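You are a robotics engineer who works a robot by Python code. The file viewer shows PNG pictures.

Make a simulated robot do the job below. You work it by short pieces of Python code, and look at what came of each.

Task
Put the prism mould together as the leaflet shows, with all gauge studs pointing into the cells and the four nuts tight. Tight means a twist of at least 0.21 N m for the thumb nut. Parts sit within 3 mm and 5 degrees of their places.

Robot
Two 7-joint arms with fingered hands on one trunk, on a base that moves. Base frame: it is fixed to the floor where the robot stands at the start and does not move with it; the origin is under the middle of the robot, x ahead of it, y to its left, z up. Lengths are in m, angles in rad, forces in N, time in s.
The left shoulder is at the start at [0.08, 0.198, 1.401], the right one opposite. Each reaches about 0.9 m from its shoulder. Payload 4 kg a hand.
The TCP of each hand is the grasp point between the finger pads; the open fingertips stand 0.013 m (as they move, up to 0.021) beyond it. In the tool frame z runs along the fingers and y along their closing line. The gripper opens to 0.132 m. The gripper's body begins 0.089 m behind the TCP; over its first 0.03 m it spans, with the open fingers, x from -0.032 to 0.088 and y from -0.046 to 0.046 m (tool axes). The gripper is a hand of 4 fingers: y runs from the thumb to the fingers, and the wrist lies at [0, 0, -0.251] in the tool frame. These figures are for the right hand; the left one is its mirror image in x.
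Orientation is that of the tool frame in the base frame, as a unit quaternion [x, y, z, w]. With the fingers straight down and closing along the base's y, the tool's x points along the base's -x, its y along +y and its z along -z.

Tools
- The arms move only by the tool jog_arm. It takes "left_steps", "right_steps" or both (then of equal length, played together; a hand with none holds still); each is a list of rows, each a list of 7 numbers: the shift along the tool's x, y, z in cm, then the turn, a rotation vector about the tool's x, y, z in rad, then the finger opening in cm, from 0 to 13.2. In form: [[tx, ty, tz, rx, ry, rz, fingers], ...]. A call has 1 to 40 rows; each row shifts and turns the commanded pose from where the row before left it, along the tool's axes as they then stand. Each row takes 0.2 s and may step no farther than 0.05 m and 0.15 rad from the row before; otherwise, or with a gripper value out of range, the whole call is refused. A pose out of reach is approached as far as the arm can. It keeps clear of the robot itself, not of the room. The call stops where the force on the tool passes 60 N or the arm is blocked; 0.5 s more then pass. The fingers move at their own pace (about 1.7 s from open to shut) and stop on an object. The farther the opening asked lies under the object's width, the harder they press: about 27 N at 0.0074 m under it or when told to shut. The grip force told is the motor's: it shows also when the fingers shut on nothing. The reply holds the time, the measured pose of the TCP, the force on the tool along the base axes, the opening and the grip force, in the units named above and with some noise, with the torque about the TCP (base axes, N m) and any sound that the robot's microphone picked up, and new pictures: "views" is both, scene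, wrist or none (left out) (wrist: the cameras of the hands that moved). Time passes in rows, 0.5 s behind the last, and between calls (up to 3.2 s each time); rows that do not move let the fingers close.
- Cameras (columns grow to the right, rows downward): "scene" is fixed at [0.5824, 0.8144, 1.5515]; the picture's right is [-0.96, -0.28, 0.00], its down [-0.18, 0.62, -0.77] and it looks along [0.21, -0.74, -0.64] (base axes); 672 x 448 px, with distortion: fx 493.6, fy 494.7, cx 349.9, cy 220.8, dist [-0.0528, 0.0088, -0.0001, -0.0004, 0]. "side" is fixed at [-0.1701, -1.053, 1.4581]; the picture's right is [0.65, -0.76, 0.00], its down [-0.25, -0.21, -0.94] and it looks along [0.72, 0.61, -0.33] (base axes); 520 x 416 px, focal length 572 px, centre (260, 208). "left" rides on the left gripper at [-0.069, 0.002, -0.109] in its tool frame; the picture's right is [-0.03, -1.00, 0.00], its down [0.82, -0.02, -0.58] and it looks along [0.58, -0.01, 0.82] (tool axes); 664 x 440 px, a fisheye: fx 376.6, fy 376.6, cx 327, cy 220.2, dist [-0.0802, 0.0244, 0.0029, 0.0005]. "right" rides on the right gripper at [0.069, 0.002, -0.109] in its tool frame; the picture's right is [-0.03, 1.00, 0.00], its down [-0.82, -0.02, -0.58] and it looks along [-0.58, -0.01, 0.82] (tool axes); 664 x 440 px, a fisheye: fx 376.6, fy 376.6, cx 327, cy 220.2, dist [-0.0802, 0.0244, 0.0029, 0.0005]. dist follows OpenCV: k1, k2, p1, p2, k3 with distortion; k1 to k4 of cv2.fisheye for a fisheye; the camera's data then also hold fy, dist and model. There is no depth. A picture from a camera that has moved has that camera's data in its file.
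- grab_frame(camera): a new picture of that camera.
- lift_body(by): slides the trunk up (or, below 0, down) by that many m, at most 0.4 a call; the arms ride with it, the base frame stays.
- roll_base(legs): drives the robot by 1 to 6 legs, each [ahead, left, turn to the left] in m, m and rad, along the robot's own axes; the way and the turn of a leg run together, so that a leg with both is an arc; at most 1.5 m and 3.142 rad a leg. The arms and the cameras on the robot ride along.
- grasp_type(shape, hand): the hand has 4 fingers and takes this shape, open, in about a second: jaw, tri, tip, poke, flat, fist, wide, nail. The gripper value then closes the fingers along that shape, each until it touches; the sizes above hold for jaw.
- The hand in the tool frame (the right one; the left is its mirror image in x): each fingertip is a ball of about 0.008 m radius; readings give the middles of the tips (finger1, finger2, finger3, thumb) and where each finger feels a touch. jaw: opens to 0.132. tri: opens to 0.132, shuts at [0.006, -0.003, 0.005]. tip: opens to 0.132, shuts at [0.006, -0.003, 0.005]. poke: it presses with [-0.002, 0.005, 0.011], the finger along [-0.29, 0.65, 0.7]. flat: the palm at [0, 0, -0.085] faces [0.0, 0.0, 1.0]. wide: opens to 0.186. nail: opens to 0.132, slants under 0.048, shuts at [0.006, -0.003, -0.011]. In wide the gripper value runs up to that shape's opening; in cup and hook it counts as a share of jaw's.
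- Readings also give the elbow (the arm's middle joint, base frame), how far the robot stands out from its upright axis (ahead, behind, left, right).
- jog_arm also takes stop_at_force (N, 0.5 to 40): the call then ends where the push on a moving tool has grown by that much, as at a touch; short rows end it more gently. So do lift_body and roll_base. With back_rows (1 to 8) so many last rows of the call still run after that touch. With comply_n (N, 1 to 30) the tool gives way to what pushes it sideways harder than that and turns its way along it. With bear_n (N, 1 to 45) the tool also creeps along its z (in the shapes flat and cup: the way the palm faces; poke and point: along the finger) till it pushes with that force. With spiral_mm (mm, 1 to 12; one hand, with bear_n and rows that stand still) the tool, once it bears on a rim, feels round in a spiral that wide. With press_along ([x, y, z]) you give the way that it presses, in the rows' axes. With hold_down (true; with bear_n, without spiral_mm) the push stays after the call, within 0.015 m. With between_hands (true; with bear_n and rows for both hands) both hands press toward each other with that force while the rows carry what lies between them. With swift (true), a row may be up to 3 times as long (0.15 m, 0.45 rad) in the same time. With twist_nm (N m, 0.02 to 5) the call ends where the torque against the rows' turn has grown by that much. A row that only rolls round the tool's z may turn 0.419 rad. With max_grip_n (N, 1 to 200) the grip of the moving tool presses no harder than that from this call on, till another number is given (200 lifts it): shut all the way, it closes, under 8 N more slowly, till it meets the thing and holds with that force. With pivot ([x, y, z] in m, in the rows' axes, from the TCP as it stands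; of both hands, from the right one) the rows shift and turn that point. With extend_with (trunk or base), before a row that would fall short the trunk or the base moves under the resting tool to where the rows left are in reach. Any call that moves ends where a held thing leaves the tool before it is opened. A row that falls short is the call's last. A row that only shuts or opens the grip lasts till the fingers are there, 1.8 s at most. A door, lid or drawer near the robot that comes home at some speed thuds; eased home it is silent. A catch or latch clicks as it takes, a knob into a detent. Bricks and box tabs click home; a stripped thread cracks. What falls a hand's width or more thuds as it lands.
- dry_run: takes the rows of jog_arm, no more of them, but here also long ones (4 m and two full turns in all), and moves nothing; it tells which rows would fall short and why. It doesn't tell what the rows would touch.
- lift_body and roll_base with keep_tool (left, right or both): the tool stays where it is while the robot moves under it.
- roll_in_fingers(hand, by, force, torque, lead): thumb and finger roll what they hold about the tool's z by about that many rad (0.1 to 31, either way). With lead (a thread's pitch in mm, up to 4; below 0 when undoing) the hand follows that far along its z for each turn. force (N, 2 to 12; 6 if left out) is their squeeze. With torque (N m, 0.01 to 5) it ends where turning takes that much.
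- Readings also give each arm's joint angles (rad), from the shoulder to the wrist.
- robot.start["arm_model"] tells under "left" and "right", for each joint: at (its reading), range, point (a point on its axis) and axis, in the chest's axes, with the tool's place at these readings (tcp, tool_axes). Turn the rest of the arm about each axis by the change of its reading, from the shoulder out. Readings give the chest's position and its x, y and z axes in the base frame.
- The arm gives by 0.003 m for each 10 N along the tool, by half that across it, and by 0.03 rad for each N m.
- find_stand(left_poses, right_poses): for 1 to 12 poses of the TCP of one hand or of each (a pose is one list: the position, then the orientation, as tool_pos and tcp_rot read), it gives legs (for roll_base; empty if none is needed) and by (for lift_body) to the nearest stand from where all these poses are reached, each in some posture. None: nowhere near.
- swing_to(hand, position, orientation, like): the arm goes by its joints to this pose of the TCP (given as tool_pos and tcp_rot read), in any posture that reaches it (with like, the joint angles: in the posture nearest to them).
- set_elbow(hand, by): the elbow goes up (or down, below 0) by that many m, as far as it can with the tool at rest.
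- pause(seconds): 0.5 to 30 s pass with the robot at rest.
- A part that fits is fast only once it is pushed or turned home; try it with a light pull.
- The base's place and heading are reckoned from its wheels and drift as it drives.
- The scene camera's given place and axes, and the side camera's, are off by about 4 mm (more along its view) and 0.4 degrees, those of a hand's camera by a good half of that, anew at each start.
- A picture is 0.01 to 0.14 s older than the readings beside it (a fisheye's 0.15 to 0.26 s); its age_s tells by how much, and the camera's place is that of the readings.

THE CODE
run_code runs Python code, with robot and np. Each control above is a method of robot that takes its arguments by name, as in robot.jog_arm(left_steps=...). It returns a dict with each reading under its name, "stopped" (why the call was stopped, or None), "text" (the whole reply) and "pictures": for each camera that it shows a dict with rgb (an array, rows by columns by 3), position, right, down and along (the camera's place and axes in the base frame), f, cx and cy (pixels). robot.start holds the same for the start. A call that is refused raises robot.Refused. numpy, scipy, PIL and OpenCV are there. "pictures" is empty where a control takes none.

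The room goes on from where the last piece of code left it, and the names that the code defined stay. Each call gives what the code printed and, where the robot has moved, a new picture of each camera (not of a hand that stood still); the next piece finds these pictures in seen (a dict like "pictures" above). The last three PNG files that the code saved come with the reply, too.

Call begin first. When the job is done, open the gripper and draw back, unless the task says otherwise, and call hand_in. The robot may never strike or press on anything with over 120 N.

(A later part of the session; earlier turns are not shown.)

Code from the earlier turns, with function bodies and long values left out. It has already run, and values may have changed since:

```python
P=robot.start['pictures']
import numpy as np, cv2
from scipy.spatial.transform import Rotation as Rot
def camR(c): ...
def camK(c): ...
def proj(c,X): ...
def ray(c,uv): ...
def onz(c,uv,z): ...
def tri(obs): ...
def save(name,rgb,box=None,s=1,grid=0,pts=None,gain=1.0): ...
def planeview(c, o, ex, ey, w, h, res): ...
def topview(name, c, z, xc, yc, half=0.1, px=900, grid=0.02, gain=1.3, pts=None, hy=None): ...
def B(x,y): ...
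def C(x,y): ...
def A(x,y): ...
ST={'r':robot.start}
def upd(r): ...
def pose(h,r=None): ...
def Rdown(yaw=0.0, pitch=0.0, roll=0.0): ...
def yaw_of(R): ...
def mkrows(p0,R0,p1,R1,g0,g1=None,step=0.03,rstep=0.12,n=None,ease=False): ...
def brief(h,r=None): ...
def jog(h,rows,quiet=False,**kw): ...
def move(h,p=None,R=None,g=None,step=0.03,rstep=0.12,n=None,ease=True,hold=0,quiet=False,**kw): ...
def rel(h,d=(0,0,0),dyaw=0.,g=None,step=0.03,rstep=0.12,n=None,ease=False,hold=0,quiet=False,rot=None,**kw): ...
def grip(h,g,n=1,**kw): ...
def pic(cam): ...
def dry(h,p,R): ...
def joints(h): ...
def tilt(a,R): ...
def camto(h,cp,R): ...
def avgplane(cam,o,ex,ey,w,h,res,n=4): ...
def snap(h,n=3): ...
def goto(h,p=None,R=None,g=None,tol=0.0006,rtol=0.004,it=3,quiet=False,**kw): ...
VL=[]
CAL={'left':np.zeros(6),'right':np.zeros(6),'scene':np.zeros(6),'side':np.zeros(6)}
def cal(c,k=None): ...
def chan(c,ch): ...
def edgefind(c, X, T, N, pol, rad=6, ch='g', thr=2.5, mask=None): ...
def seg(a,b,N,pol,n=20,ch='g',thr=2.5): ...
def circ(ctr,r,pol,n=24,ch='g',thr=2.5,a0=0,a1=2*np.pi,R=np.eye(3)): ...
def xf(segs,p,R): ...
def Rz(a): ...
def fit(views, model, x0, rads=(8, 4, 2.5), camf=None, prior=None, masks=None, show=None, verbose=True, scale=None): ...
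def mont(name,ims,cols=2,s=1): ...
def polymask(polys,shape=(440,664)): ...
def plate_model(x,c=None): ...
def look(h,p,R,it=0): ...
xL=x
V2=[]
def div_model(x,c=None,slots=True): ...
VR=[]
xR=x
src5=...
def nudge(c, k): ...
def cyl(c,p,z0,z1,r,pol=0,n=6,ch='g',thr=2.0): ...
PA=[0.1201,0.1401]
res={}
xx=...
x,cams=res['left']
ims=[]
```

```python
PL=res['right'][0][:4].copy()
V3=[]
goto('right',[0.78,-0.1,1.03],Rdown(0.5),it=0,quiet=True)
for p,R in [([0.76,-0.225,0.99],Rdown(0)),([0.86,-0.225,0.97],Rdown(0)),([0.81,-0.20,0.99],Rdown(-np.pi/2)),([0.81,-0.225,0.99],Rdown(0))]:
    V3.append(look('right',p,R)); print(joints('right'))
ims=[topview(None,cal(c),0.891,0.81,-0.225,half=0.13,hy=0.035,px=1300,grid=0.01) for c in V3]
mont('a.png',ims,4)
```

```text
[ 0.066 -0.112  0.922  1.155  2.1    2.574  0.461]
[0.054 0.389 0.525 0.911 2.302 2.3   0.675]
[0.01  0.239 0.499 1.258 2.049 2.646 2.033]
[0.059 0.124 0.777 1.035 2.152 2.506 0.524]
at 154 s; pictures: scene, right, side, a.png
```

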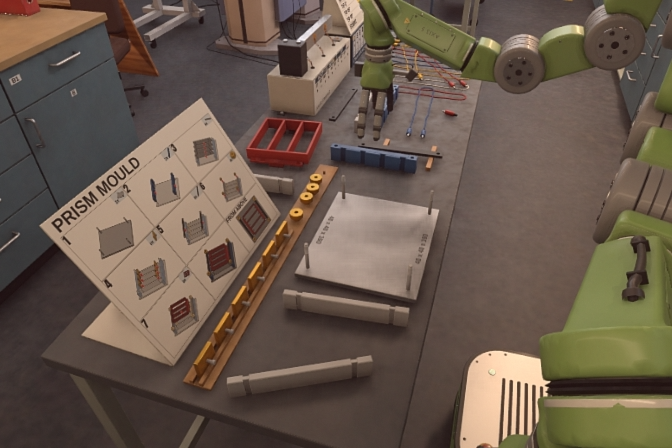

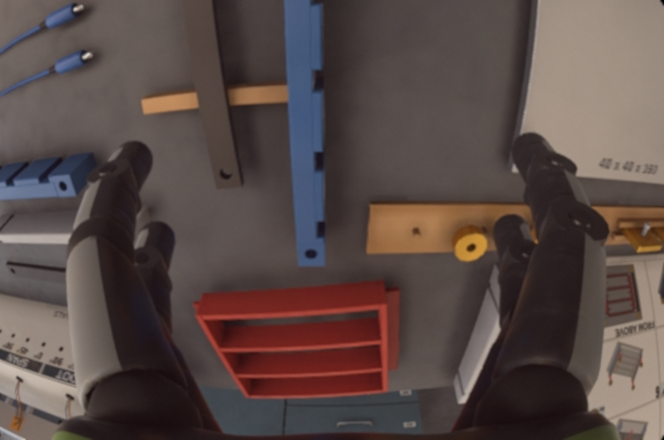

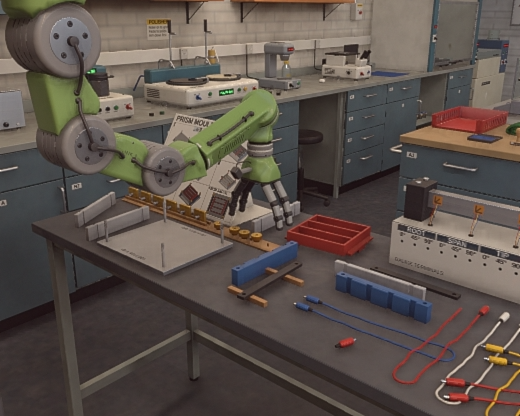

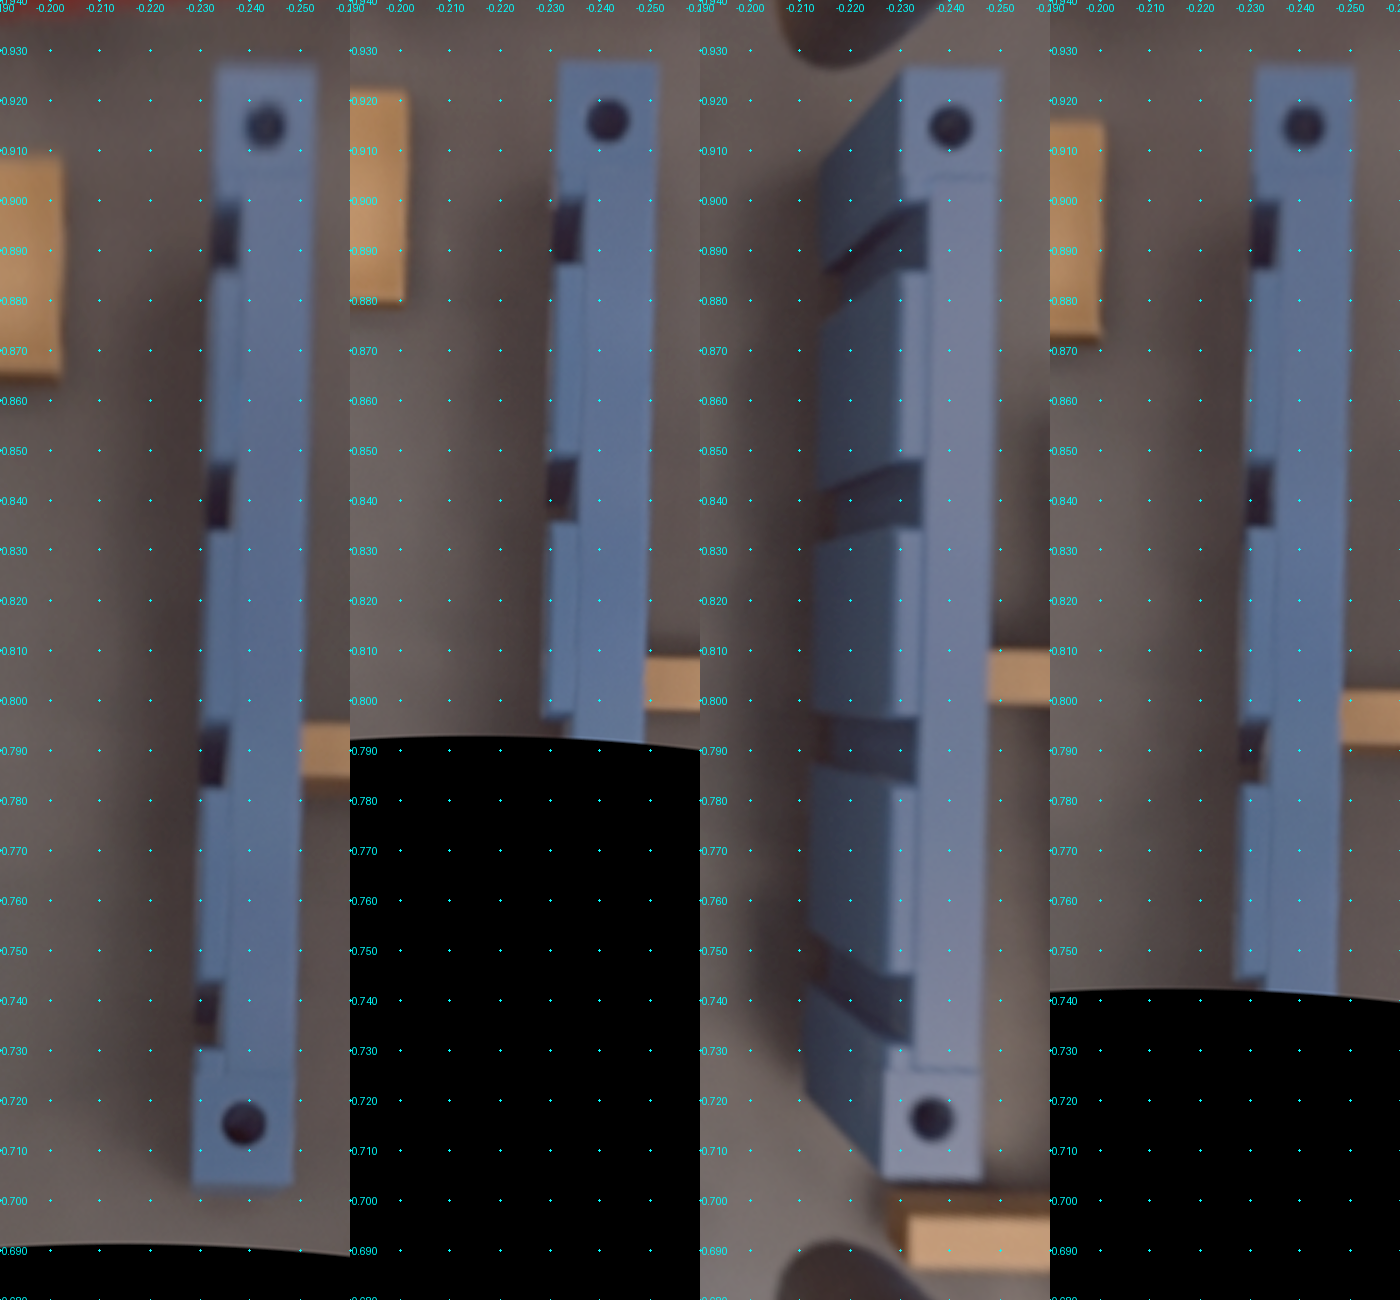

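```python
src6=r'''
def loc(c,p,R): return R.inv().apply(c['position']-np.array(p))
def wall_segs(cl,holes=True):
    # cl: camera in the wall's frame; top z=0; grooves on +y
    S=[]; t=0.010; L=0.112; H=0.04
    lands=[(-0.110,-0.088),(-0.068,-0.036),(-0.016,0.016),(0.036,0.068),(0.088,0.110)]
    for s in(1,-1):
        vis=cl[1]*s>t
        for a,b in lands:
            if not vis: S.append(seg([a,s*t,0],[b,s*t,0],[0,s,0],-1,5,'b',3))
            else:
                S.append(seg([a,s*t,-H],[b,s*t,-H],[0,s,-1],-1,5,'b',3))
                if cl[1]*s>t+0.02: S.append(seg([a,s*t,0],[b,s*t,0],[0,s,0],-1,5,'g',3))
        if cl[0]*s<L: S.append(seg([s*L,-0.007,0],[s*L,0.007,0],[s,0,0],-1,5,'b',3))
        if holes: S.append(circ([s*0.1,0,0],0.0045,1,12,'g',4))
    return S
def wall_model(x,c):
    p=np.array(x[:3]); R=Rz(x[3]); return xf(wall_segs(loc(c,WREF[0],WREF[1])),p,R)
def setref(x):
    global WREF; WREF=(np.array(x[:3]),Rz(x[3]))
'''
open('util6.py','w').write(src6); exec(src6)
W1=[0.815,-0.239,0.891,-0.021]; setref(W1)
for c in V3: print(fit([c],wall_model,W1,rads=(6,3,2),prior=lambda x:[(x[2]-0.8905)/0.001]))
W1=fit(V3,wall_model,W1,rads=(6,3),show='a.png');print(W1)
ims=[topview(None,cal(c),0.868,0.79,-0.29,half=0.14,hy=0.08,px=1000,grid=0.02) for c in (V3[0],V3[2],V3[3])]
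mont('b.png',ims,3)
```

```text
n [78] med|res| [0.21]
[ 0.8154 -0.241   0.8905 -0.022 ]
n [46] med|res| [0.26]
[ 0.8227 -0.2408  0.8813 -0.0194]
n [108] med|res| [0.34]
[ 0.8154 -0.2392  0.8894 -0.0183]
n [57] med|res| [0.18]
[ 0.8214 -0.2397  0.8835 -0.019 ]
n [78, 46, 108, 56] med|res| [1.94, 0.89, 0.54, 0.6]
[ 0.816  -0.2397  0.8892 -0.0181]
at 154 s; pictures: a.png, b.png
```

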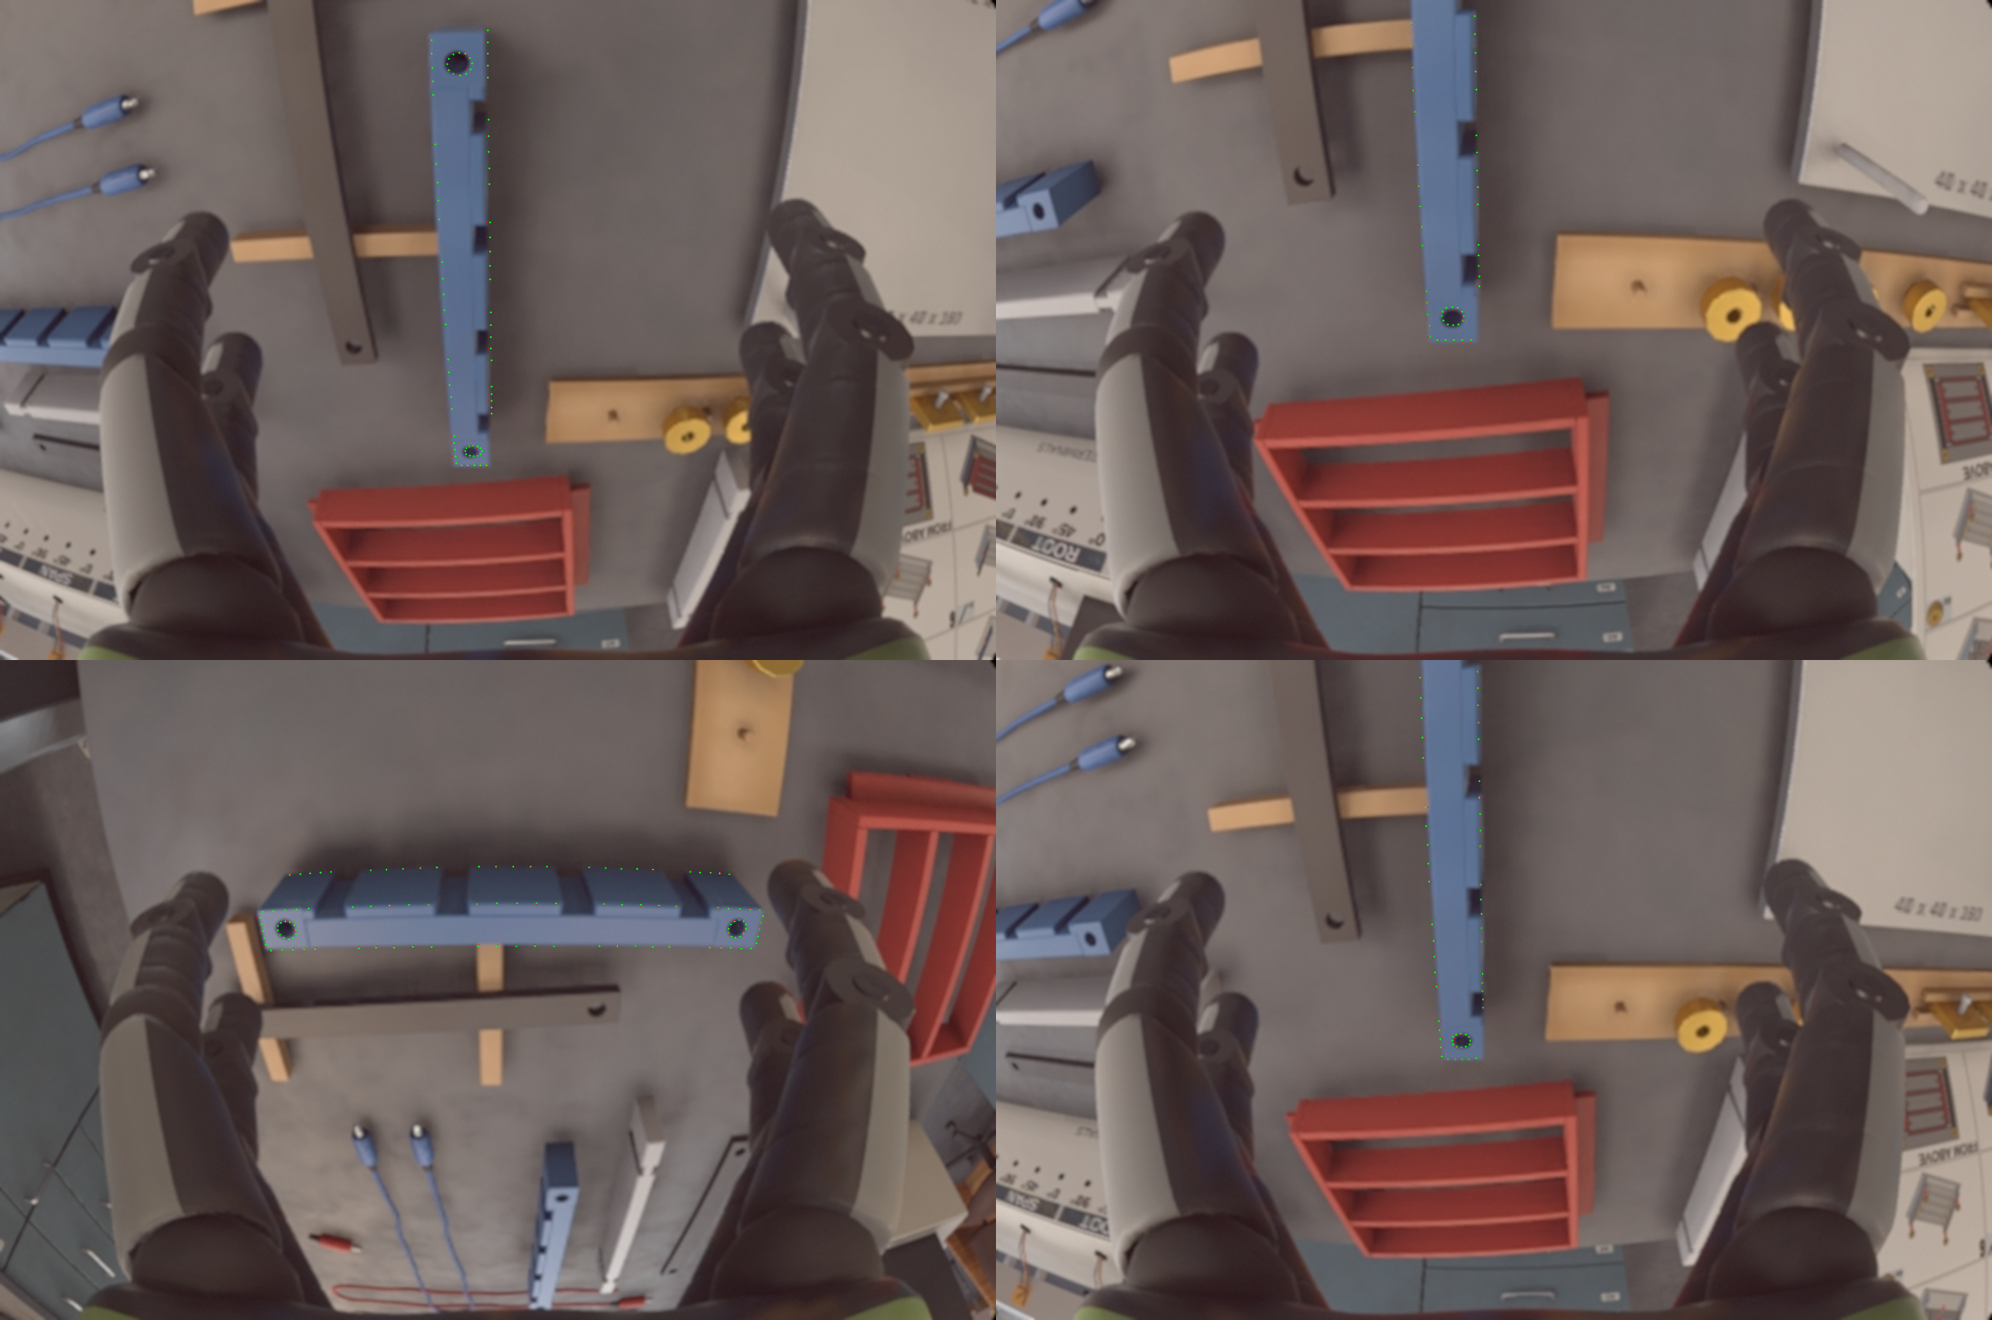

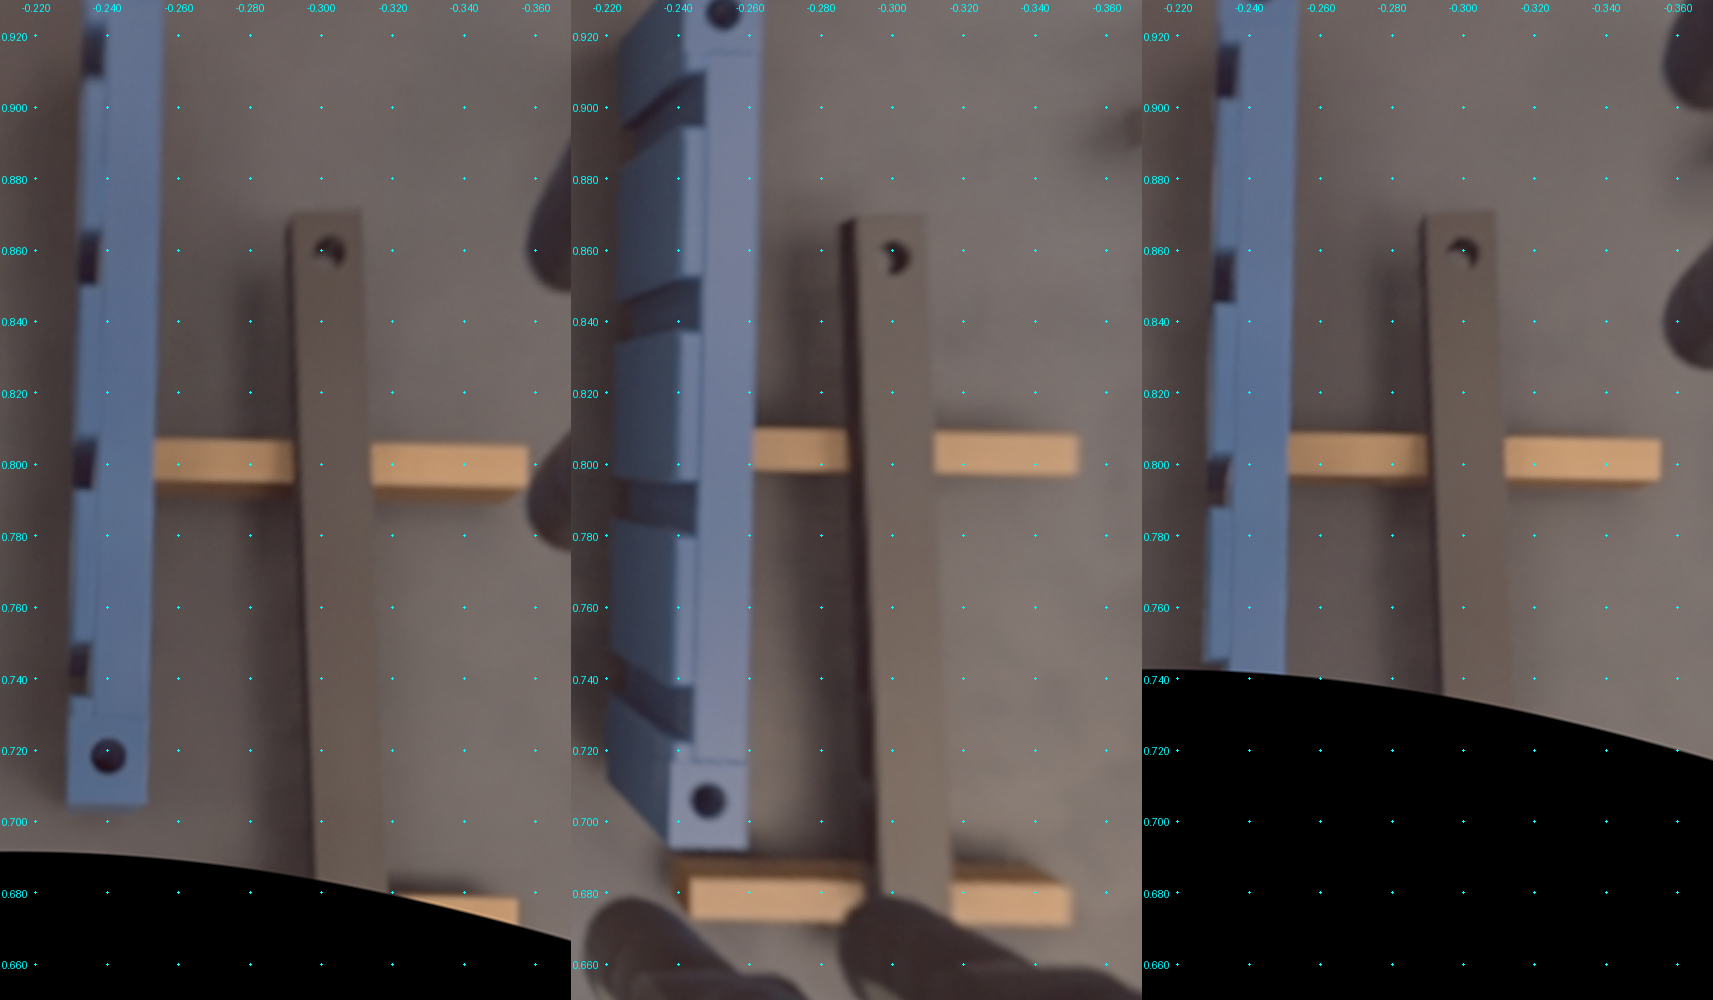

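```python
grip('right',4.2,quiet=True)
goto('right',[0.8155,-0.2395,0.915],Rdown(-0.02))
c=snap('right'); print(c['tips'])
cc=cal(c)
pts=np.vstack([s['X'] for s in wall_model([0.8155,-0.2395,0.8905,-0.02],cc)])
save('a.png',c['rgb'],s=2,gain=1.3,pts=np.vstack([proj(cc,pts),proj(cc,c['tp']+c['tR'].apply(c['tips']))]),grid=40)
```

```text
right t 159.0 pos [ 0.8154 -0.2399  0.9163] yaw -1.1 z [-0.    -0.002 -1.   ] F [0.0, 0.2, -1.3] T [0.02, -0.04, -0.02] gap 0.0416 grip 0.0 stop None
    right joints allow a turn about the tool's z of: [2.269, -3.84]
[[ 0.0185  0.0283  0.0046]
 [-0.0187  0.0296  0.0053]
 [-0.0173 -0.0293  0.005 ]
 [ 0.0181 -0.0286  0.0059]]
at 159 s; pictures: scene, right, side, a.png
```

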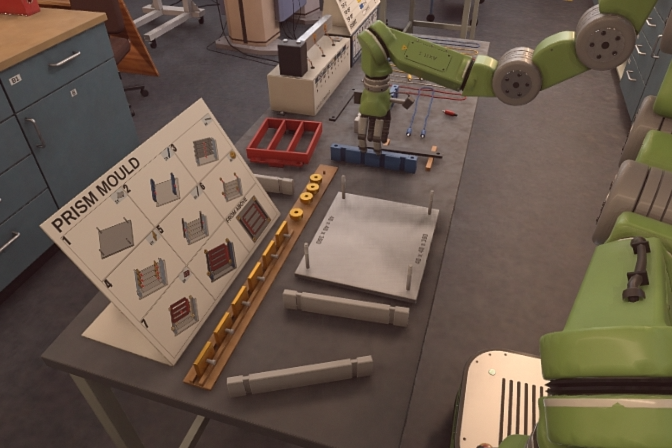

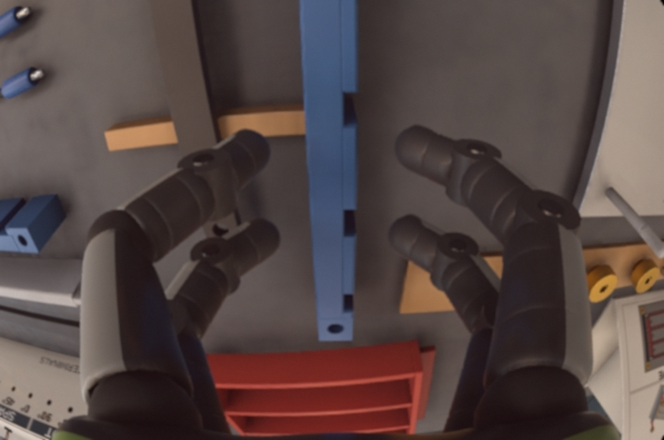

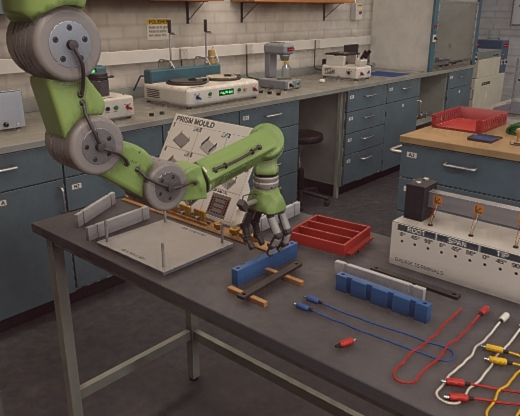

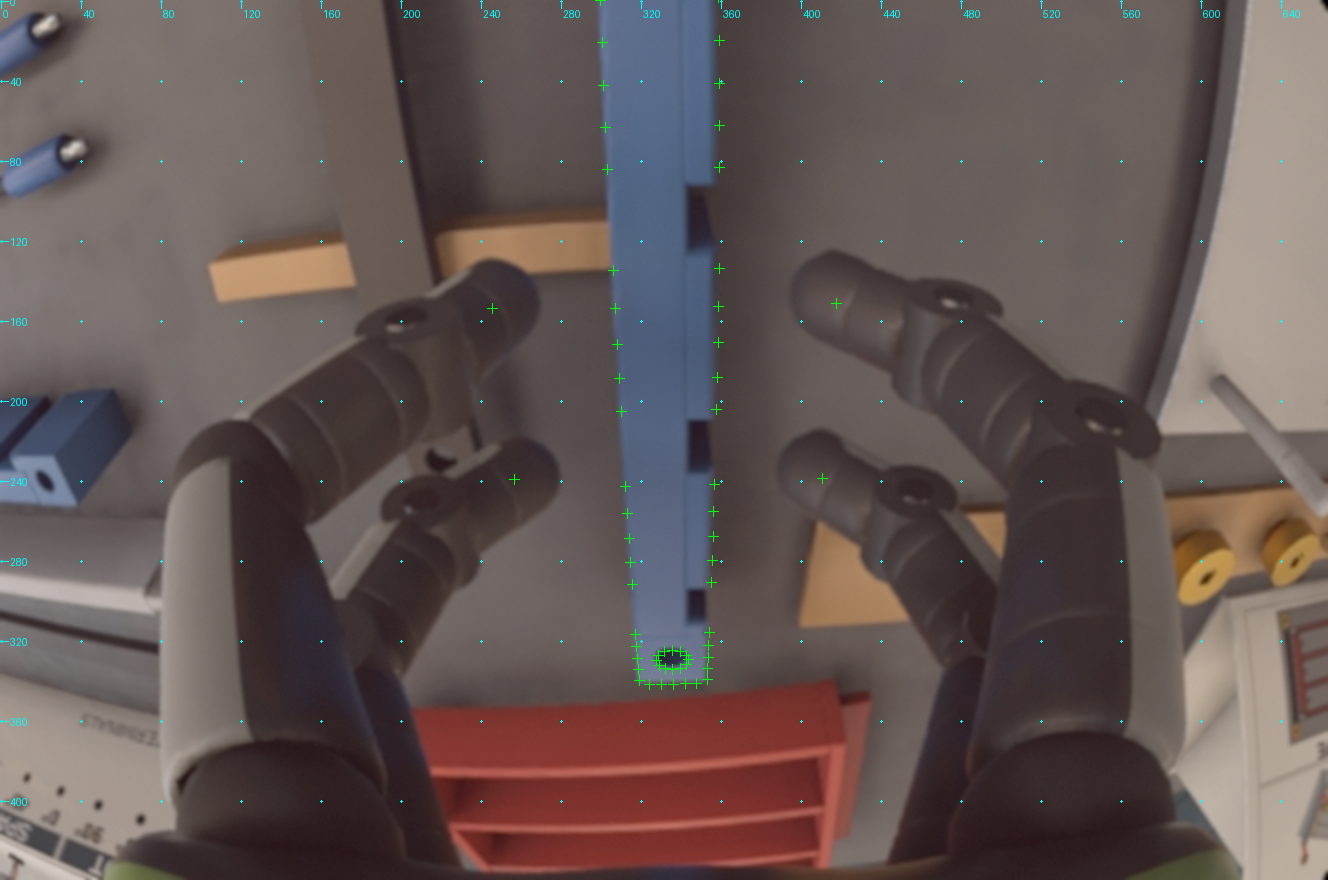

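```python
r=move('right',[0.8155,-0.2398,0.883],Rdown(-0.02),step=0.008,ease=False,stop_at_force=6)
r=grip('right',0.0,n=1); r=grip('right',0.0,n=3)
print(r['text'])
```

```text
right t 160.7 pos [ 0.8139 -0.2392  0.8812] yaw -1.1 z [ 0.  0. -1.] F [-0.3, -0.2, -0.3] T [0.0, -0.02, 0.01] gap 0.0416 grip 0.1 stop None
    right joints allow a turn about the tool's z of: [2.269, -3.84]
right t 162.9 pos [ 0.8136 -0.2385  0.8821] yaw -1.1 z [ 0.  0. -1.] F [0.0, 0.7, -2.0] T [0.0, 0.01, -0.01] gap 0.0178 grip 27.5 stop None
    right_touch: [[0.017, 0.01, 0.0037], [-0.0181, 0.0093, 0.0044], [-0.0181, -0.0107, 0.0054], [0.0192, -0.0102, 0.0038]]
    right joints allow a turn about the tool's z of: [2.269, -3.84]
right t 163.5 pos [ 0.8136 -0.2386  0.8823] yaw -1.1 z [ 0.  0. -1.] F [-0.1, 0.2, -1.6] T [-0.03, 0.01, -0.05] gap 0.0178 grip 27.0 stop None
    right_touch: [[0.0169, 0.0096, 0.0036], [-0.0179, 0.0096, 0.0038], [-0.0185, -0.0118, 0.0049], [0.017, -0.0096, 0.004]]
    right joints allow a turn about the tool's z of: [2.269, -3.84]
t: 163.5
left_tool_pos: [0.4808, 0.6318, 1.0611]
left_tcp_rot: [0.852, 0.524, -0.001, 0.002]
left_ft_force: [0.6, 0.2, -0.1]
left_mean force: [0.35, 0.0, 0.23]
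left_wrist_torque: [-0.01, 0.04, -0.01]
left_finger_gap: 0.1317
left_finger_force: 0.1
left_shape: jaw
left_fingertips: [[-0.018, 0.0738, 0.0059], [0.0172, 0.074, 0.0054], [0.018, -0.0742, 0.0049], [-0.0178, -0.0746, 0.0047]]
left_joint angles: [1.253, -0.063, 1.407, 0.6, 1.023, -2.539, -0.705]
left_elbow: [0.3881, 0.3505, 1.2355]
right_tool_pos: [0.8136, -0.2386, 0.8823]
right_tcp_rot: [0.01, 1.0, 0.0, 0.0]
right_ft_force: [-0.1, 0.2, -1.6]
right_mean force: [0.1, 0.35, -1.55]
right_wrist_torque: [-0.03, 0.01, -0.05]
right_finger_gap: 0.0178
right_finger_force: 27.0
right_shape: jaw
right_fingertips: [[0.0183, 0.014, 0.0034], [-0.0179, 0.0144, 0.0037], [-0.0181, -0.0146, 0.0047], [0.018, -0.015, 0.004]]
right_touch: [[0.0169, 0.0096, 0.0036], [-0.0179, 0.0096, 0.0038], [-0.0185, -0.0118, 0.0049], [0.017, -0.0096, 0.004]]
right_joint angles: [0.086, 0.241, 0.428, 1.026, 2.431, 2.089, 0.794]
right_elbow: [0.5047, -0.2124, 1.1304]
right joints allow a turn about the tool's z of: [2.269, -3.84]
trunk travel left (down, up): [-0.811, 0.029]
robot x, y, heading: [0.2522, -0.001, -0.001]
stands out: [0.621, 0.275, 0.695, 0.299]
chest position: [0.2583, 0.0007, 1.4052]
chest axes: [[1.0, 0.0, -0.0023], [0.0, 1.0, -0.0008], [0.0023, 0.0008, 1.0]]
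at 164 s; pictures: scene, right, side
```

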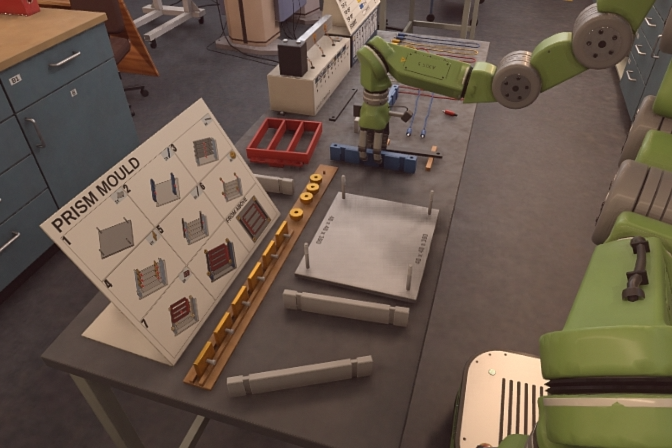

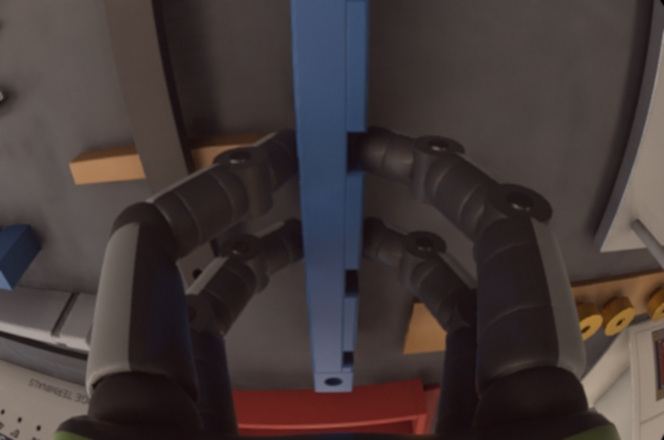

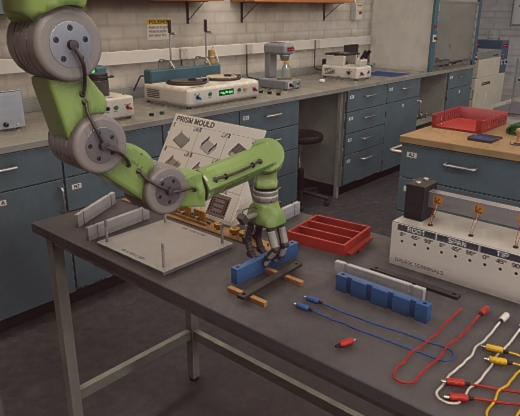

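```python
if 0.015<ST['r']['right_finger_gap']<0.022:
    rel('right',[0,0,0.02],step=0.005,hold=4)
    c=snap('right'); print(c['tips']); save('a.png',c['rgb'],s=2,gain=1.3,grid=40)
```

```text
right t 166.0 pos [ 0.8152 -0.2386  0.9018] yaw -1.1 z [ 0.  0. -1.] F [0.7, -0.8, -4.6] T [0.01, 0.0, 0.02] gap 0.0178 grip 27.0 stop None
    right_touch: [[0.0167, 0.0106, 0.0038], [-0.0179, 0.0087, 0.0039], [-0.0184, -0.011, 0.0052], [0.0179, -0.0099, 0.0035]]
    right joints allow a turn about the tool's z of: [2.269, -3.84]
[[ 0.0183  0.014   0.0034]
 [-0.0179  0.0144  0.0037]
 [-0.0181 -0.0146  0.0047]
 [ 0.018  -0.015   0.004 ]]
at 166 s; pictures: scene, right, side, a.png
```

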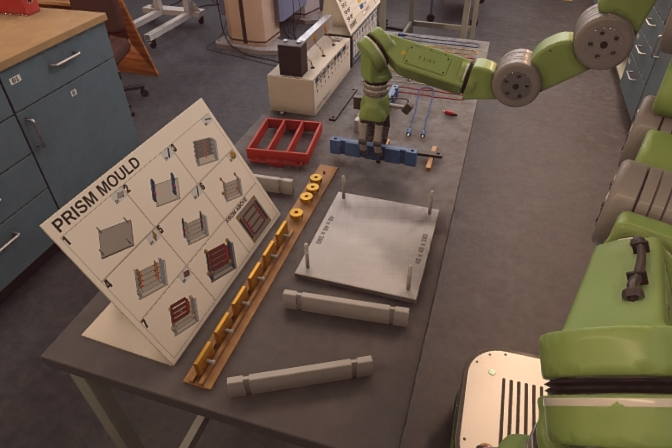

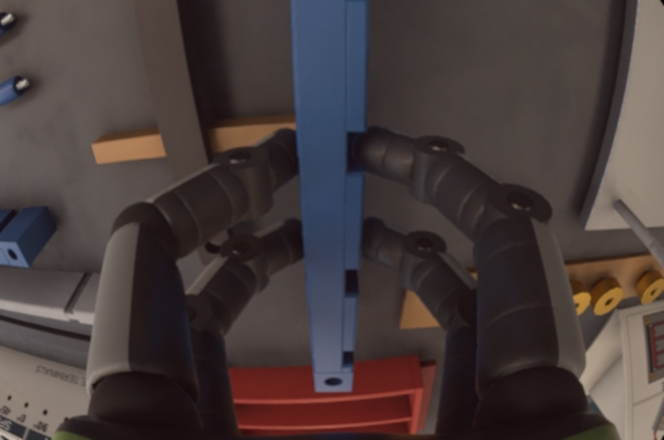

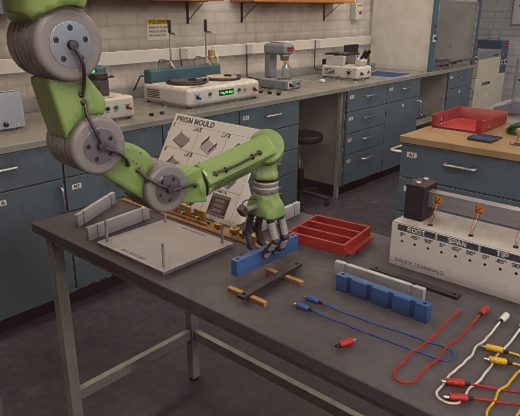

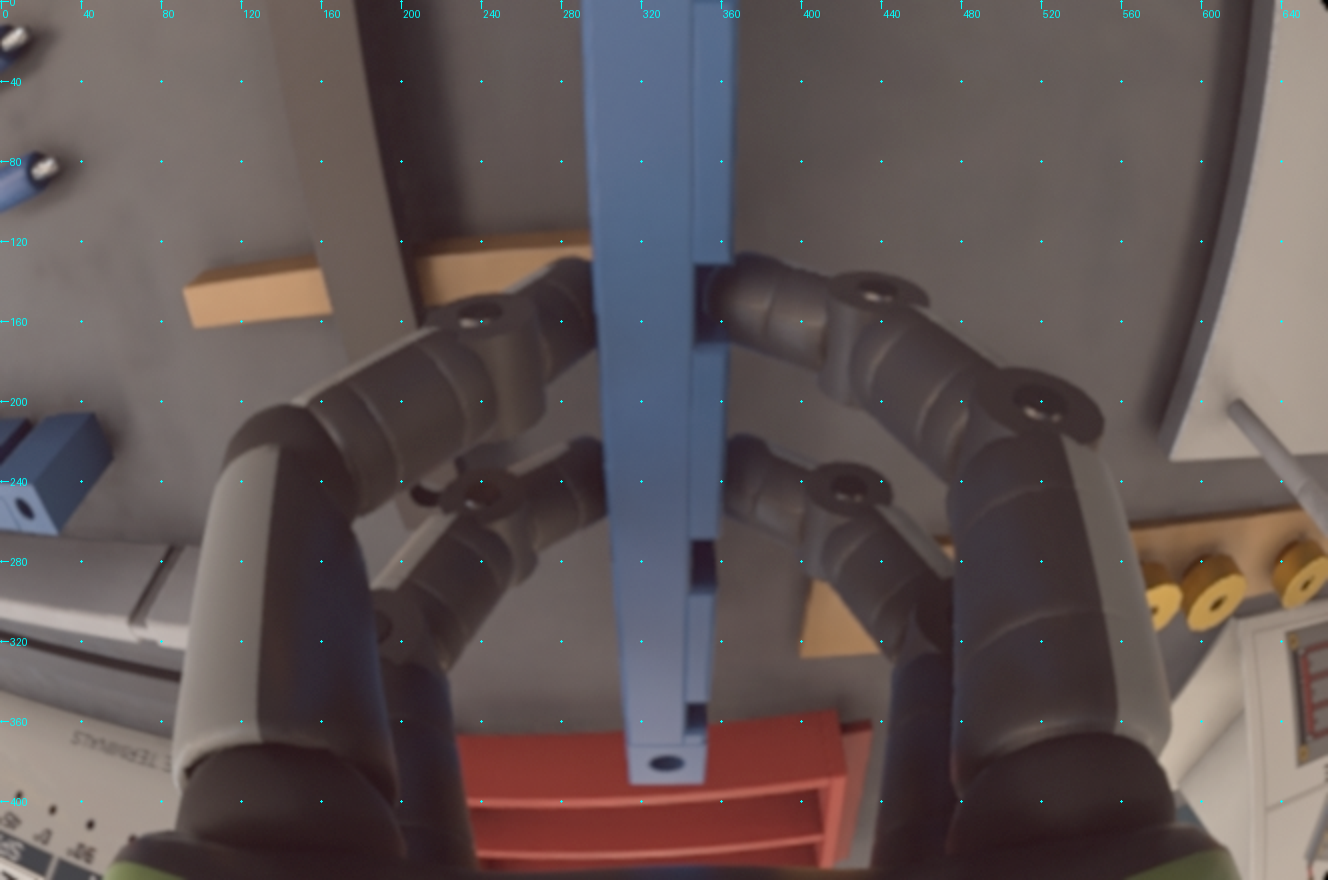

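```python
def Pw(x,y,z=0,P=None):
    P=PL if P is None else P
    return np.array(P[:3])+Rz(P[3]).apply([x,y,z])
def wall_segs(cl,holes=True):
    S=[]; t=0.010; L=0.112; H=0.04
    lands=[(-0.110,-0.088),(-0.068,-0.036),(-0.016,0.016),(0.036,0.068),(0.088,0.110)]
    for s in(1,-1):
        vis=cl[1]*s>t
        for a,b in lands:
            if not vis: S.append(seg([a,s*t,0],[b,s*t,0],[0,s,0],0,6,'g',4))
            else:
                S.append(seg([a,s*t,-H],[b,s*t,-H],[0,s,-1],-1,5,'b',3))
                if cl[1]*s>t+0.02: S.append(seg([a,s*t,0],[b,s*t,0],[0,s,0],-1,5,'g',3))
        if cl[0]*s<L: S.append(seg([s*L,-0.007,0],[s*L,0.007,0],[s,0,0],0,5,'g',3))
        if holes: S.append(circ([s*0.1,0,0],0.0045,1,12,'g',4))
    for g in(-.078,-.026,.026,.078):
        for s in(1,-1): S.append(seg([g+s*.007,.0065,0],[g+s*.007,.0085,0],[s,0,0],1,2,'g',4))
    return S
def inhand(c,x):  # part pose in the tool frame
    return c['tR'].inv().apply(np.array(x[:3])-c['tp']), c['tR'].inv()*Rz(x[3])
c['mask']=np.zeros((440,664),bool)
w=[*(c['tp']+[0.002,0,0.0082]),-0.02]; setref(w)
w=fit([c],wall_model,w,rads=(5,3,2),prior=lambda x:[(x[2]-w[2])/0.00005],show='b.png'); print(w, w[:3]-c['tp'], w[3]-yaw_of(c['tR']))
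HP,HR=inhand(c,w)
def tool_for(p,R):
    Rt=R*HR.inv(); return np.array(p)-Rt.apply(HP),Rt
rel('right',[0,0,0.08],ease=True,quiet=True)
p,R=tool_for(Pw(0,-0.118,0.063+0.04+0.012),Rz(PL[3]))
goto('right',p,R); upd(robot.pause(seconds=0.5))
c=snap('right'); cc=cal(c)
pts=np.vstack([s['X'] for s in plate_model(np.r_[PL,PA])])
save('a.png',c['rgb'],s=2,gain=1.3,pts=proj(cc,pts),grid=40)
```

```text
n [57] med|res| [0.2]
[ 0.8176 -0.2391  0.91   -0.0267] [ 0.0024 -0.0005  0.0082] -0.006677045356367522
right t 172.0 pos [ 0.742  -0.0618  0.9695] yaw -0.6 z [ 0.006  0.008 -1.   ] F [-0.9, 0.5, -4.2] T [-0.01, 0.03, 0.03] gap 0.017 grip 26.9 stop None
    right_touch: [[0.0169, 0.0086, 0.0045], [-0.0181, 0.0085, 0.0031], [-0.019, -0.0106, 0.0045], [0.0182, -0.0073, 0.0026]]
    right joints allow a turn about the tool's z of: [2.269, -4.189]
at 173 s; pictures: scene, right, side, b.png, a.png
```

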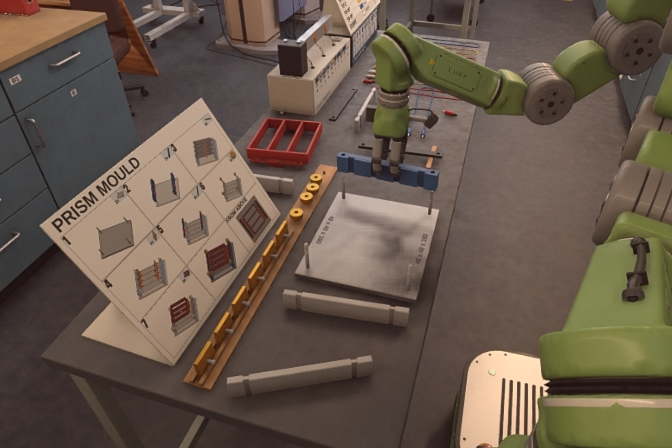

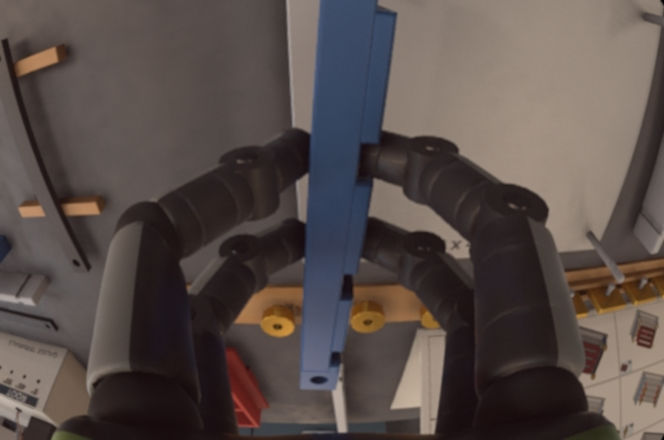

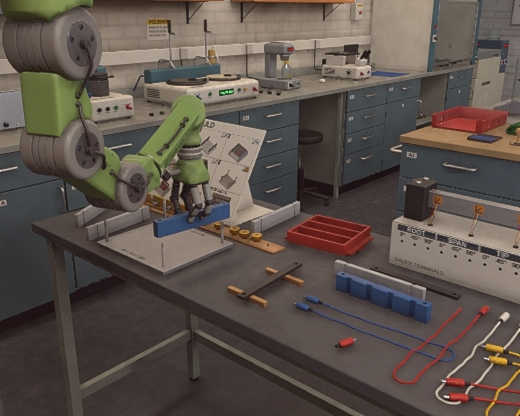

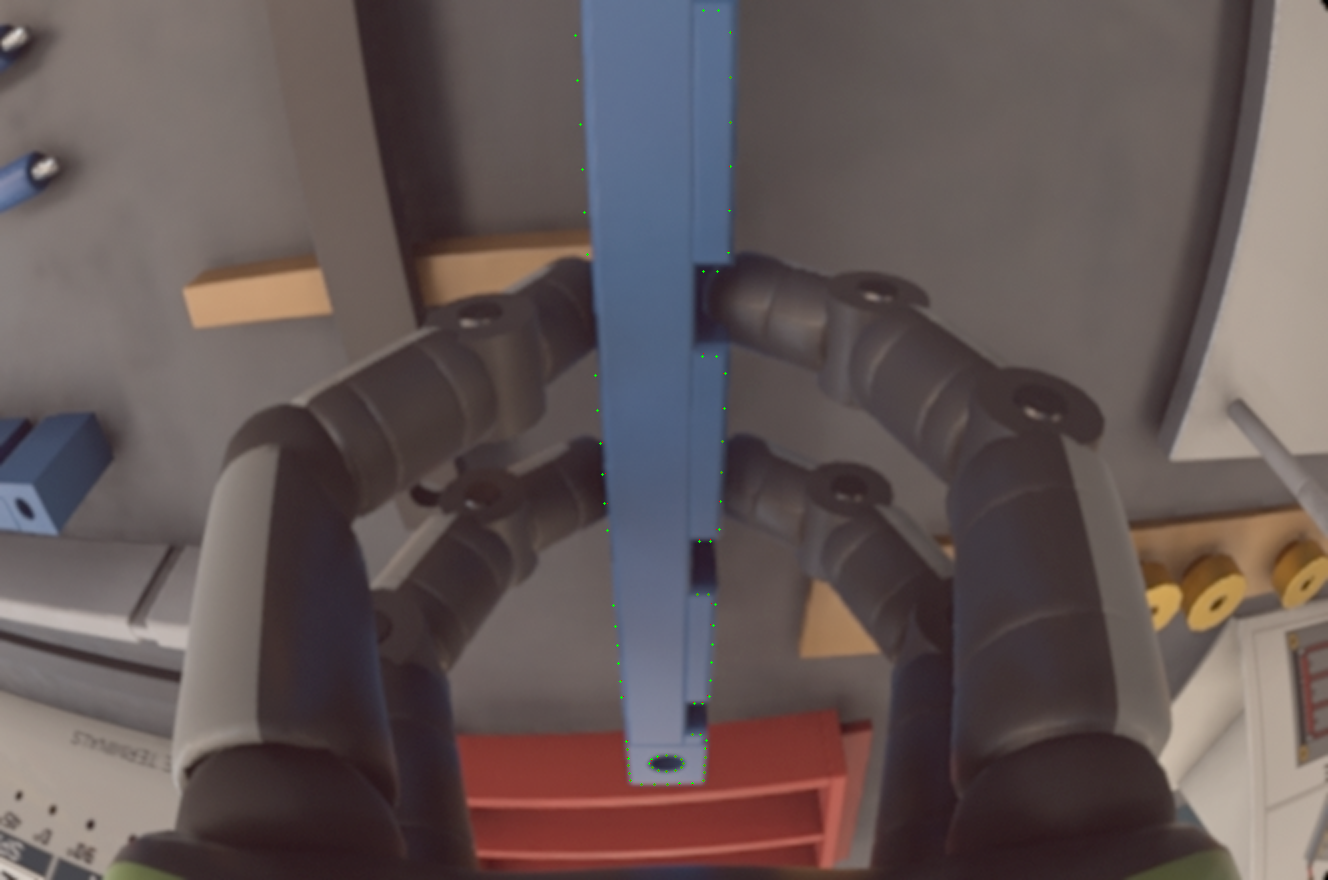

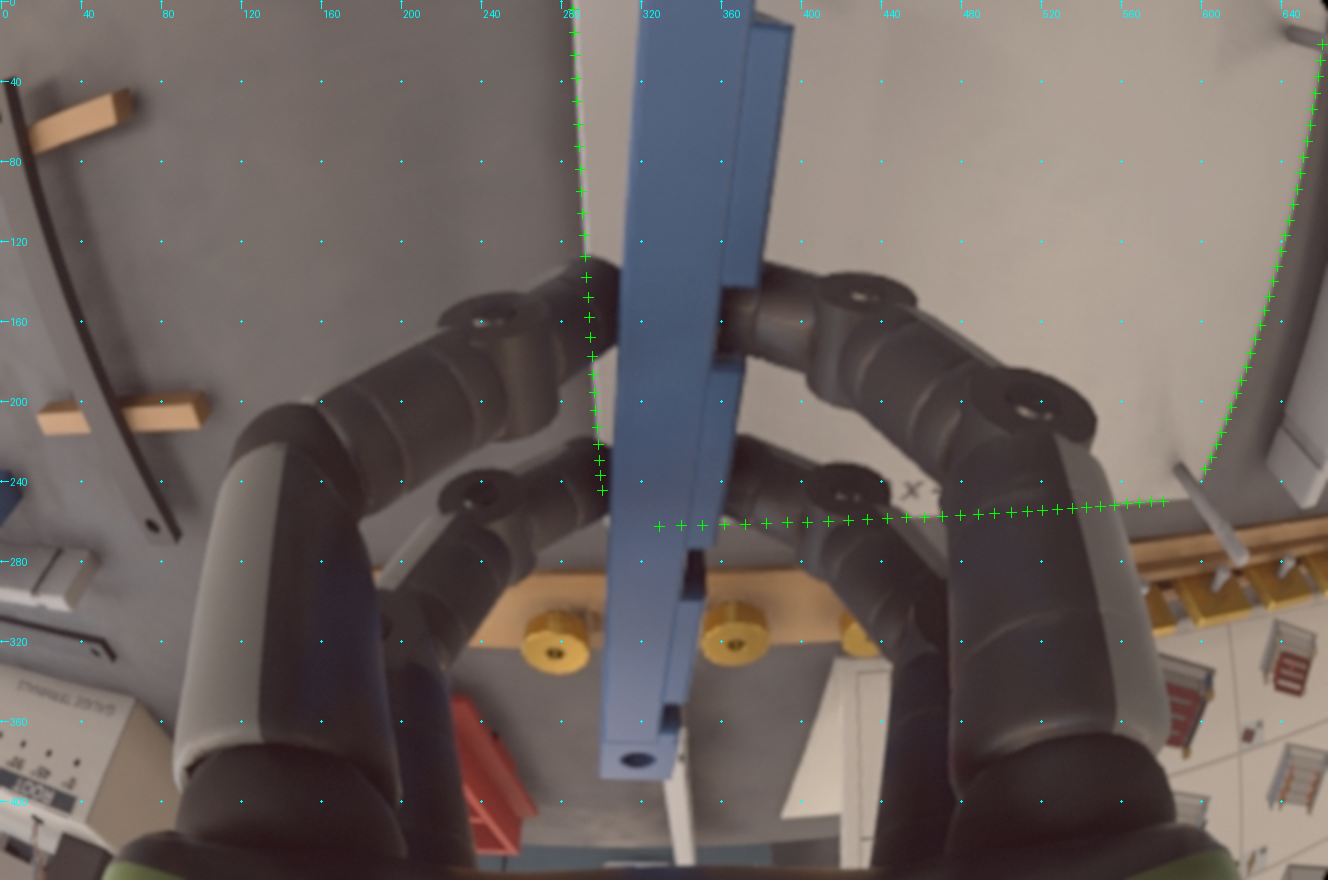

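```python
def plate_full(P,c,studs=True):
    cl=Rz(P[3]).inv().apply(c['position']-np.array(P[:3])); a,b=PA; S=[]
    for s in(1,-1):
        S.append(seg([s*a,-b*.8,0],[s*a,b*.8,0],[s,0,0],-1,24))
        S.append(seg([-a*.7,s*b,0],[a*.7,s*b,0],[0,s,0],-1,24))
    S=xf(S,P[:3],Rz(P[3]))
    if studs:
        for sx in(1,-1):
            for sy in(1,-1):
                q=Pw(sx*.1,sy*.118,0,P)
                S+=cyl(c,q,P[2]+0.042,P[2]+0.058,0.004,-1,3)
                v=q[:2]-c['position'][:2]; a0=np.arctan2(v[1],v[0])
                S.append(circ(q+[0,0,0.063],0.003,-1,3,a0=a0-0.4,a1=a0+0.8))
    return S
FIX={}
for n in('scene','side'):
    v=dict(P[n]); v['cam']=n; v['tp']=np.array(PL[:3]); v['mask']=np.zeros(v['rgb'].shape[:2],bool)
    k=fit([v],lambda x,c:plate_full(PL,c),np.zeros(6),rads=(7,4,2,1.5),camf=lambda x,c,i:nudge(c,x),prior=lambda x:x/np.r_[[.008]*3,[.007]*3]*.5,show=n+'.png'); print(n,k)
    FIX[n]=nudge(v,k)
def fsnap(n,k=3):
    c=snap(n,k); d={a:b for a,b in FIX[n].items() if not a.startswith('_') and a!='raw'}; d['rgb']=c['rgb']; return d
cs,cd=fsnap('scene'),fsnap('side')
def wall_model6(x,c):
    p=np.array(x[:3]); R=Rot.from_euler('zyx',x[3:6][::1]) if False else E6(x); return xf(wall_segs(loc(c,WREF[0],WREF[1])),p,R)
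def E6(x): return Rz(x[3])*Rot.from_euler('y',x[4])*Rot.from_euler('x',x[5])
c['mask']=np.zeros((440,664),bool)
w0=np.r_[c['tp']+[0.004,0.001,0.0082],-0.11,0,0]; setref(w0)
w=fit([c],wall_model6,w0,rads=(10,6,3,2),prior=lambda x:[(x[2]-w0[2])/0.002,x[4]/0.05,x[5]/0.05],show='b.png'); print(w,w[:3]-c['tp'])
```

```text
n [113] med|res| [0.06]
scene [-0.0045 -0.0032  0.0035 -0.0045 -0.0055 -0.0073]
n [123] med|res| [0.06]
side [ 0.0027  0.0018 -0.0037 -0.0053 -0.0002 -0.0018]
n [67] med|res| [0.25]
[ 0.7469 -0.0609  0.9765 -0.1118  0.0091  0.0006] [0.0051 0.0008 0.007 ]
at 173 s; pictures: scene.png, side.png, b.png
```

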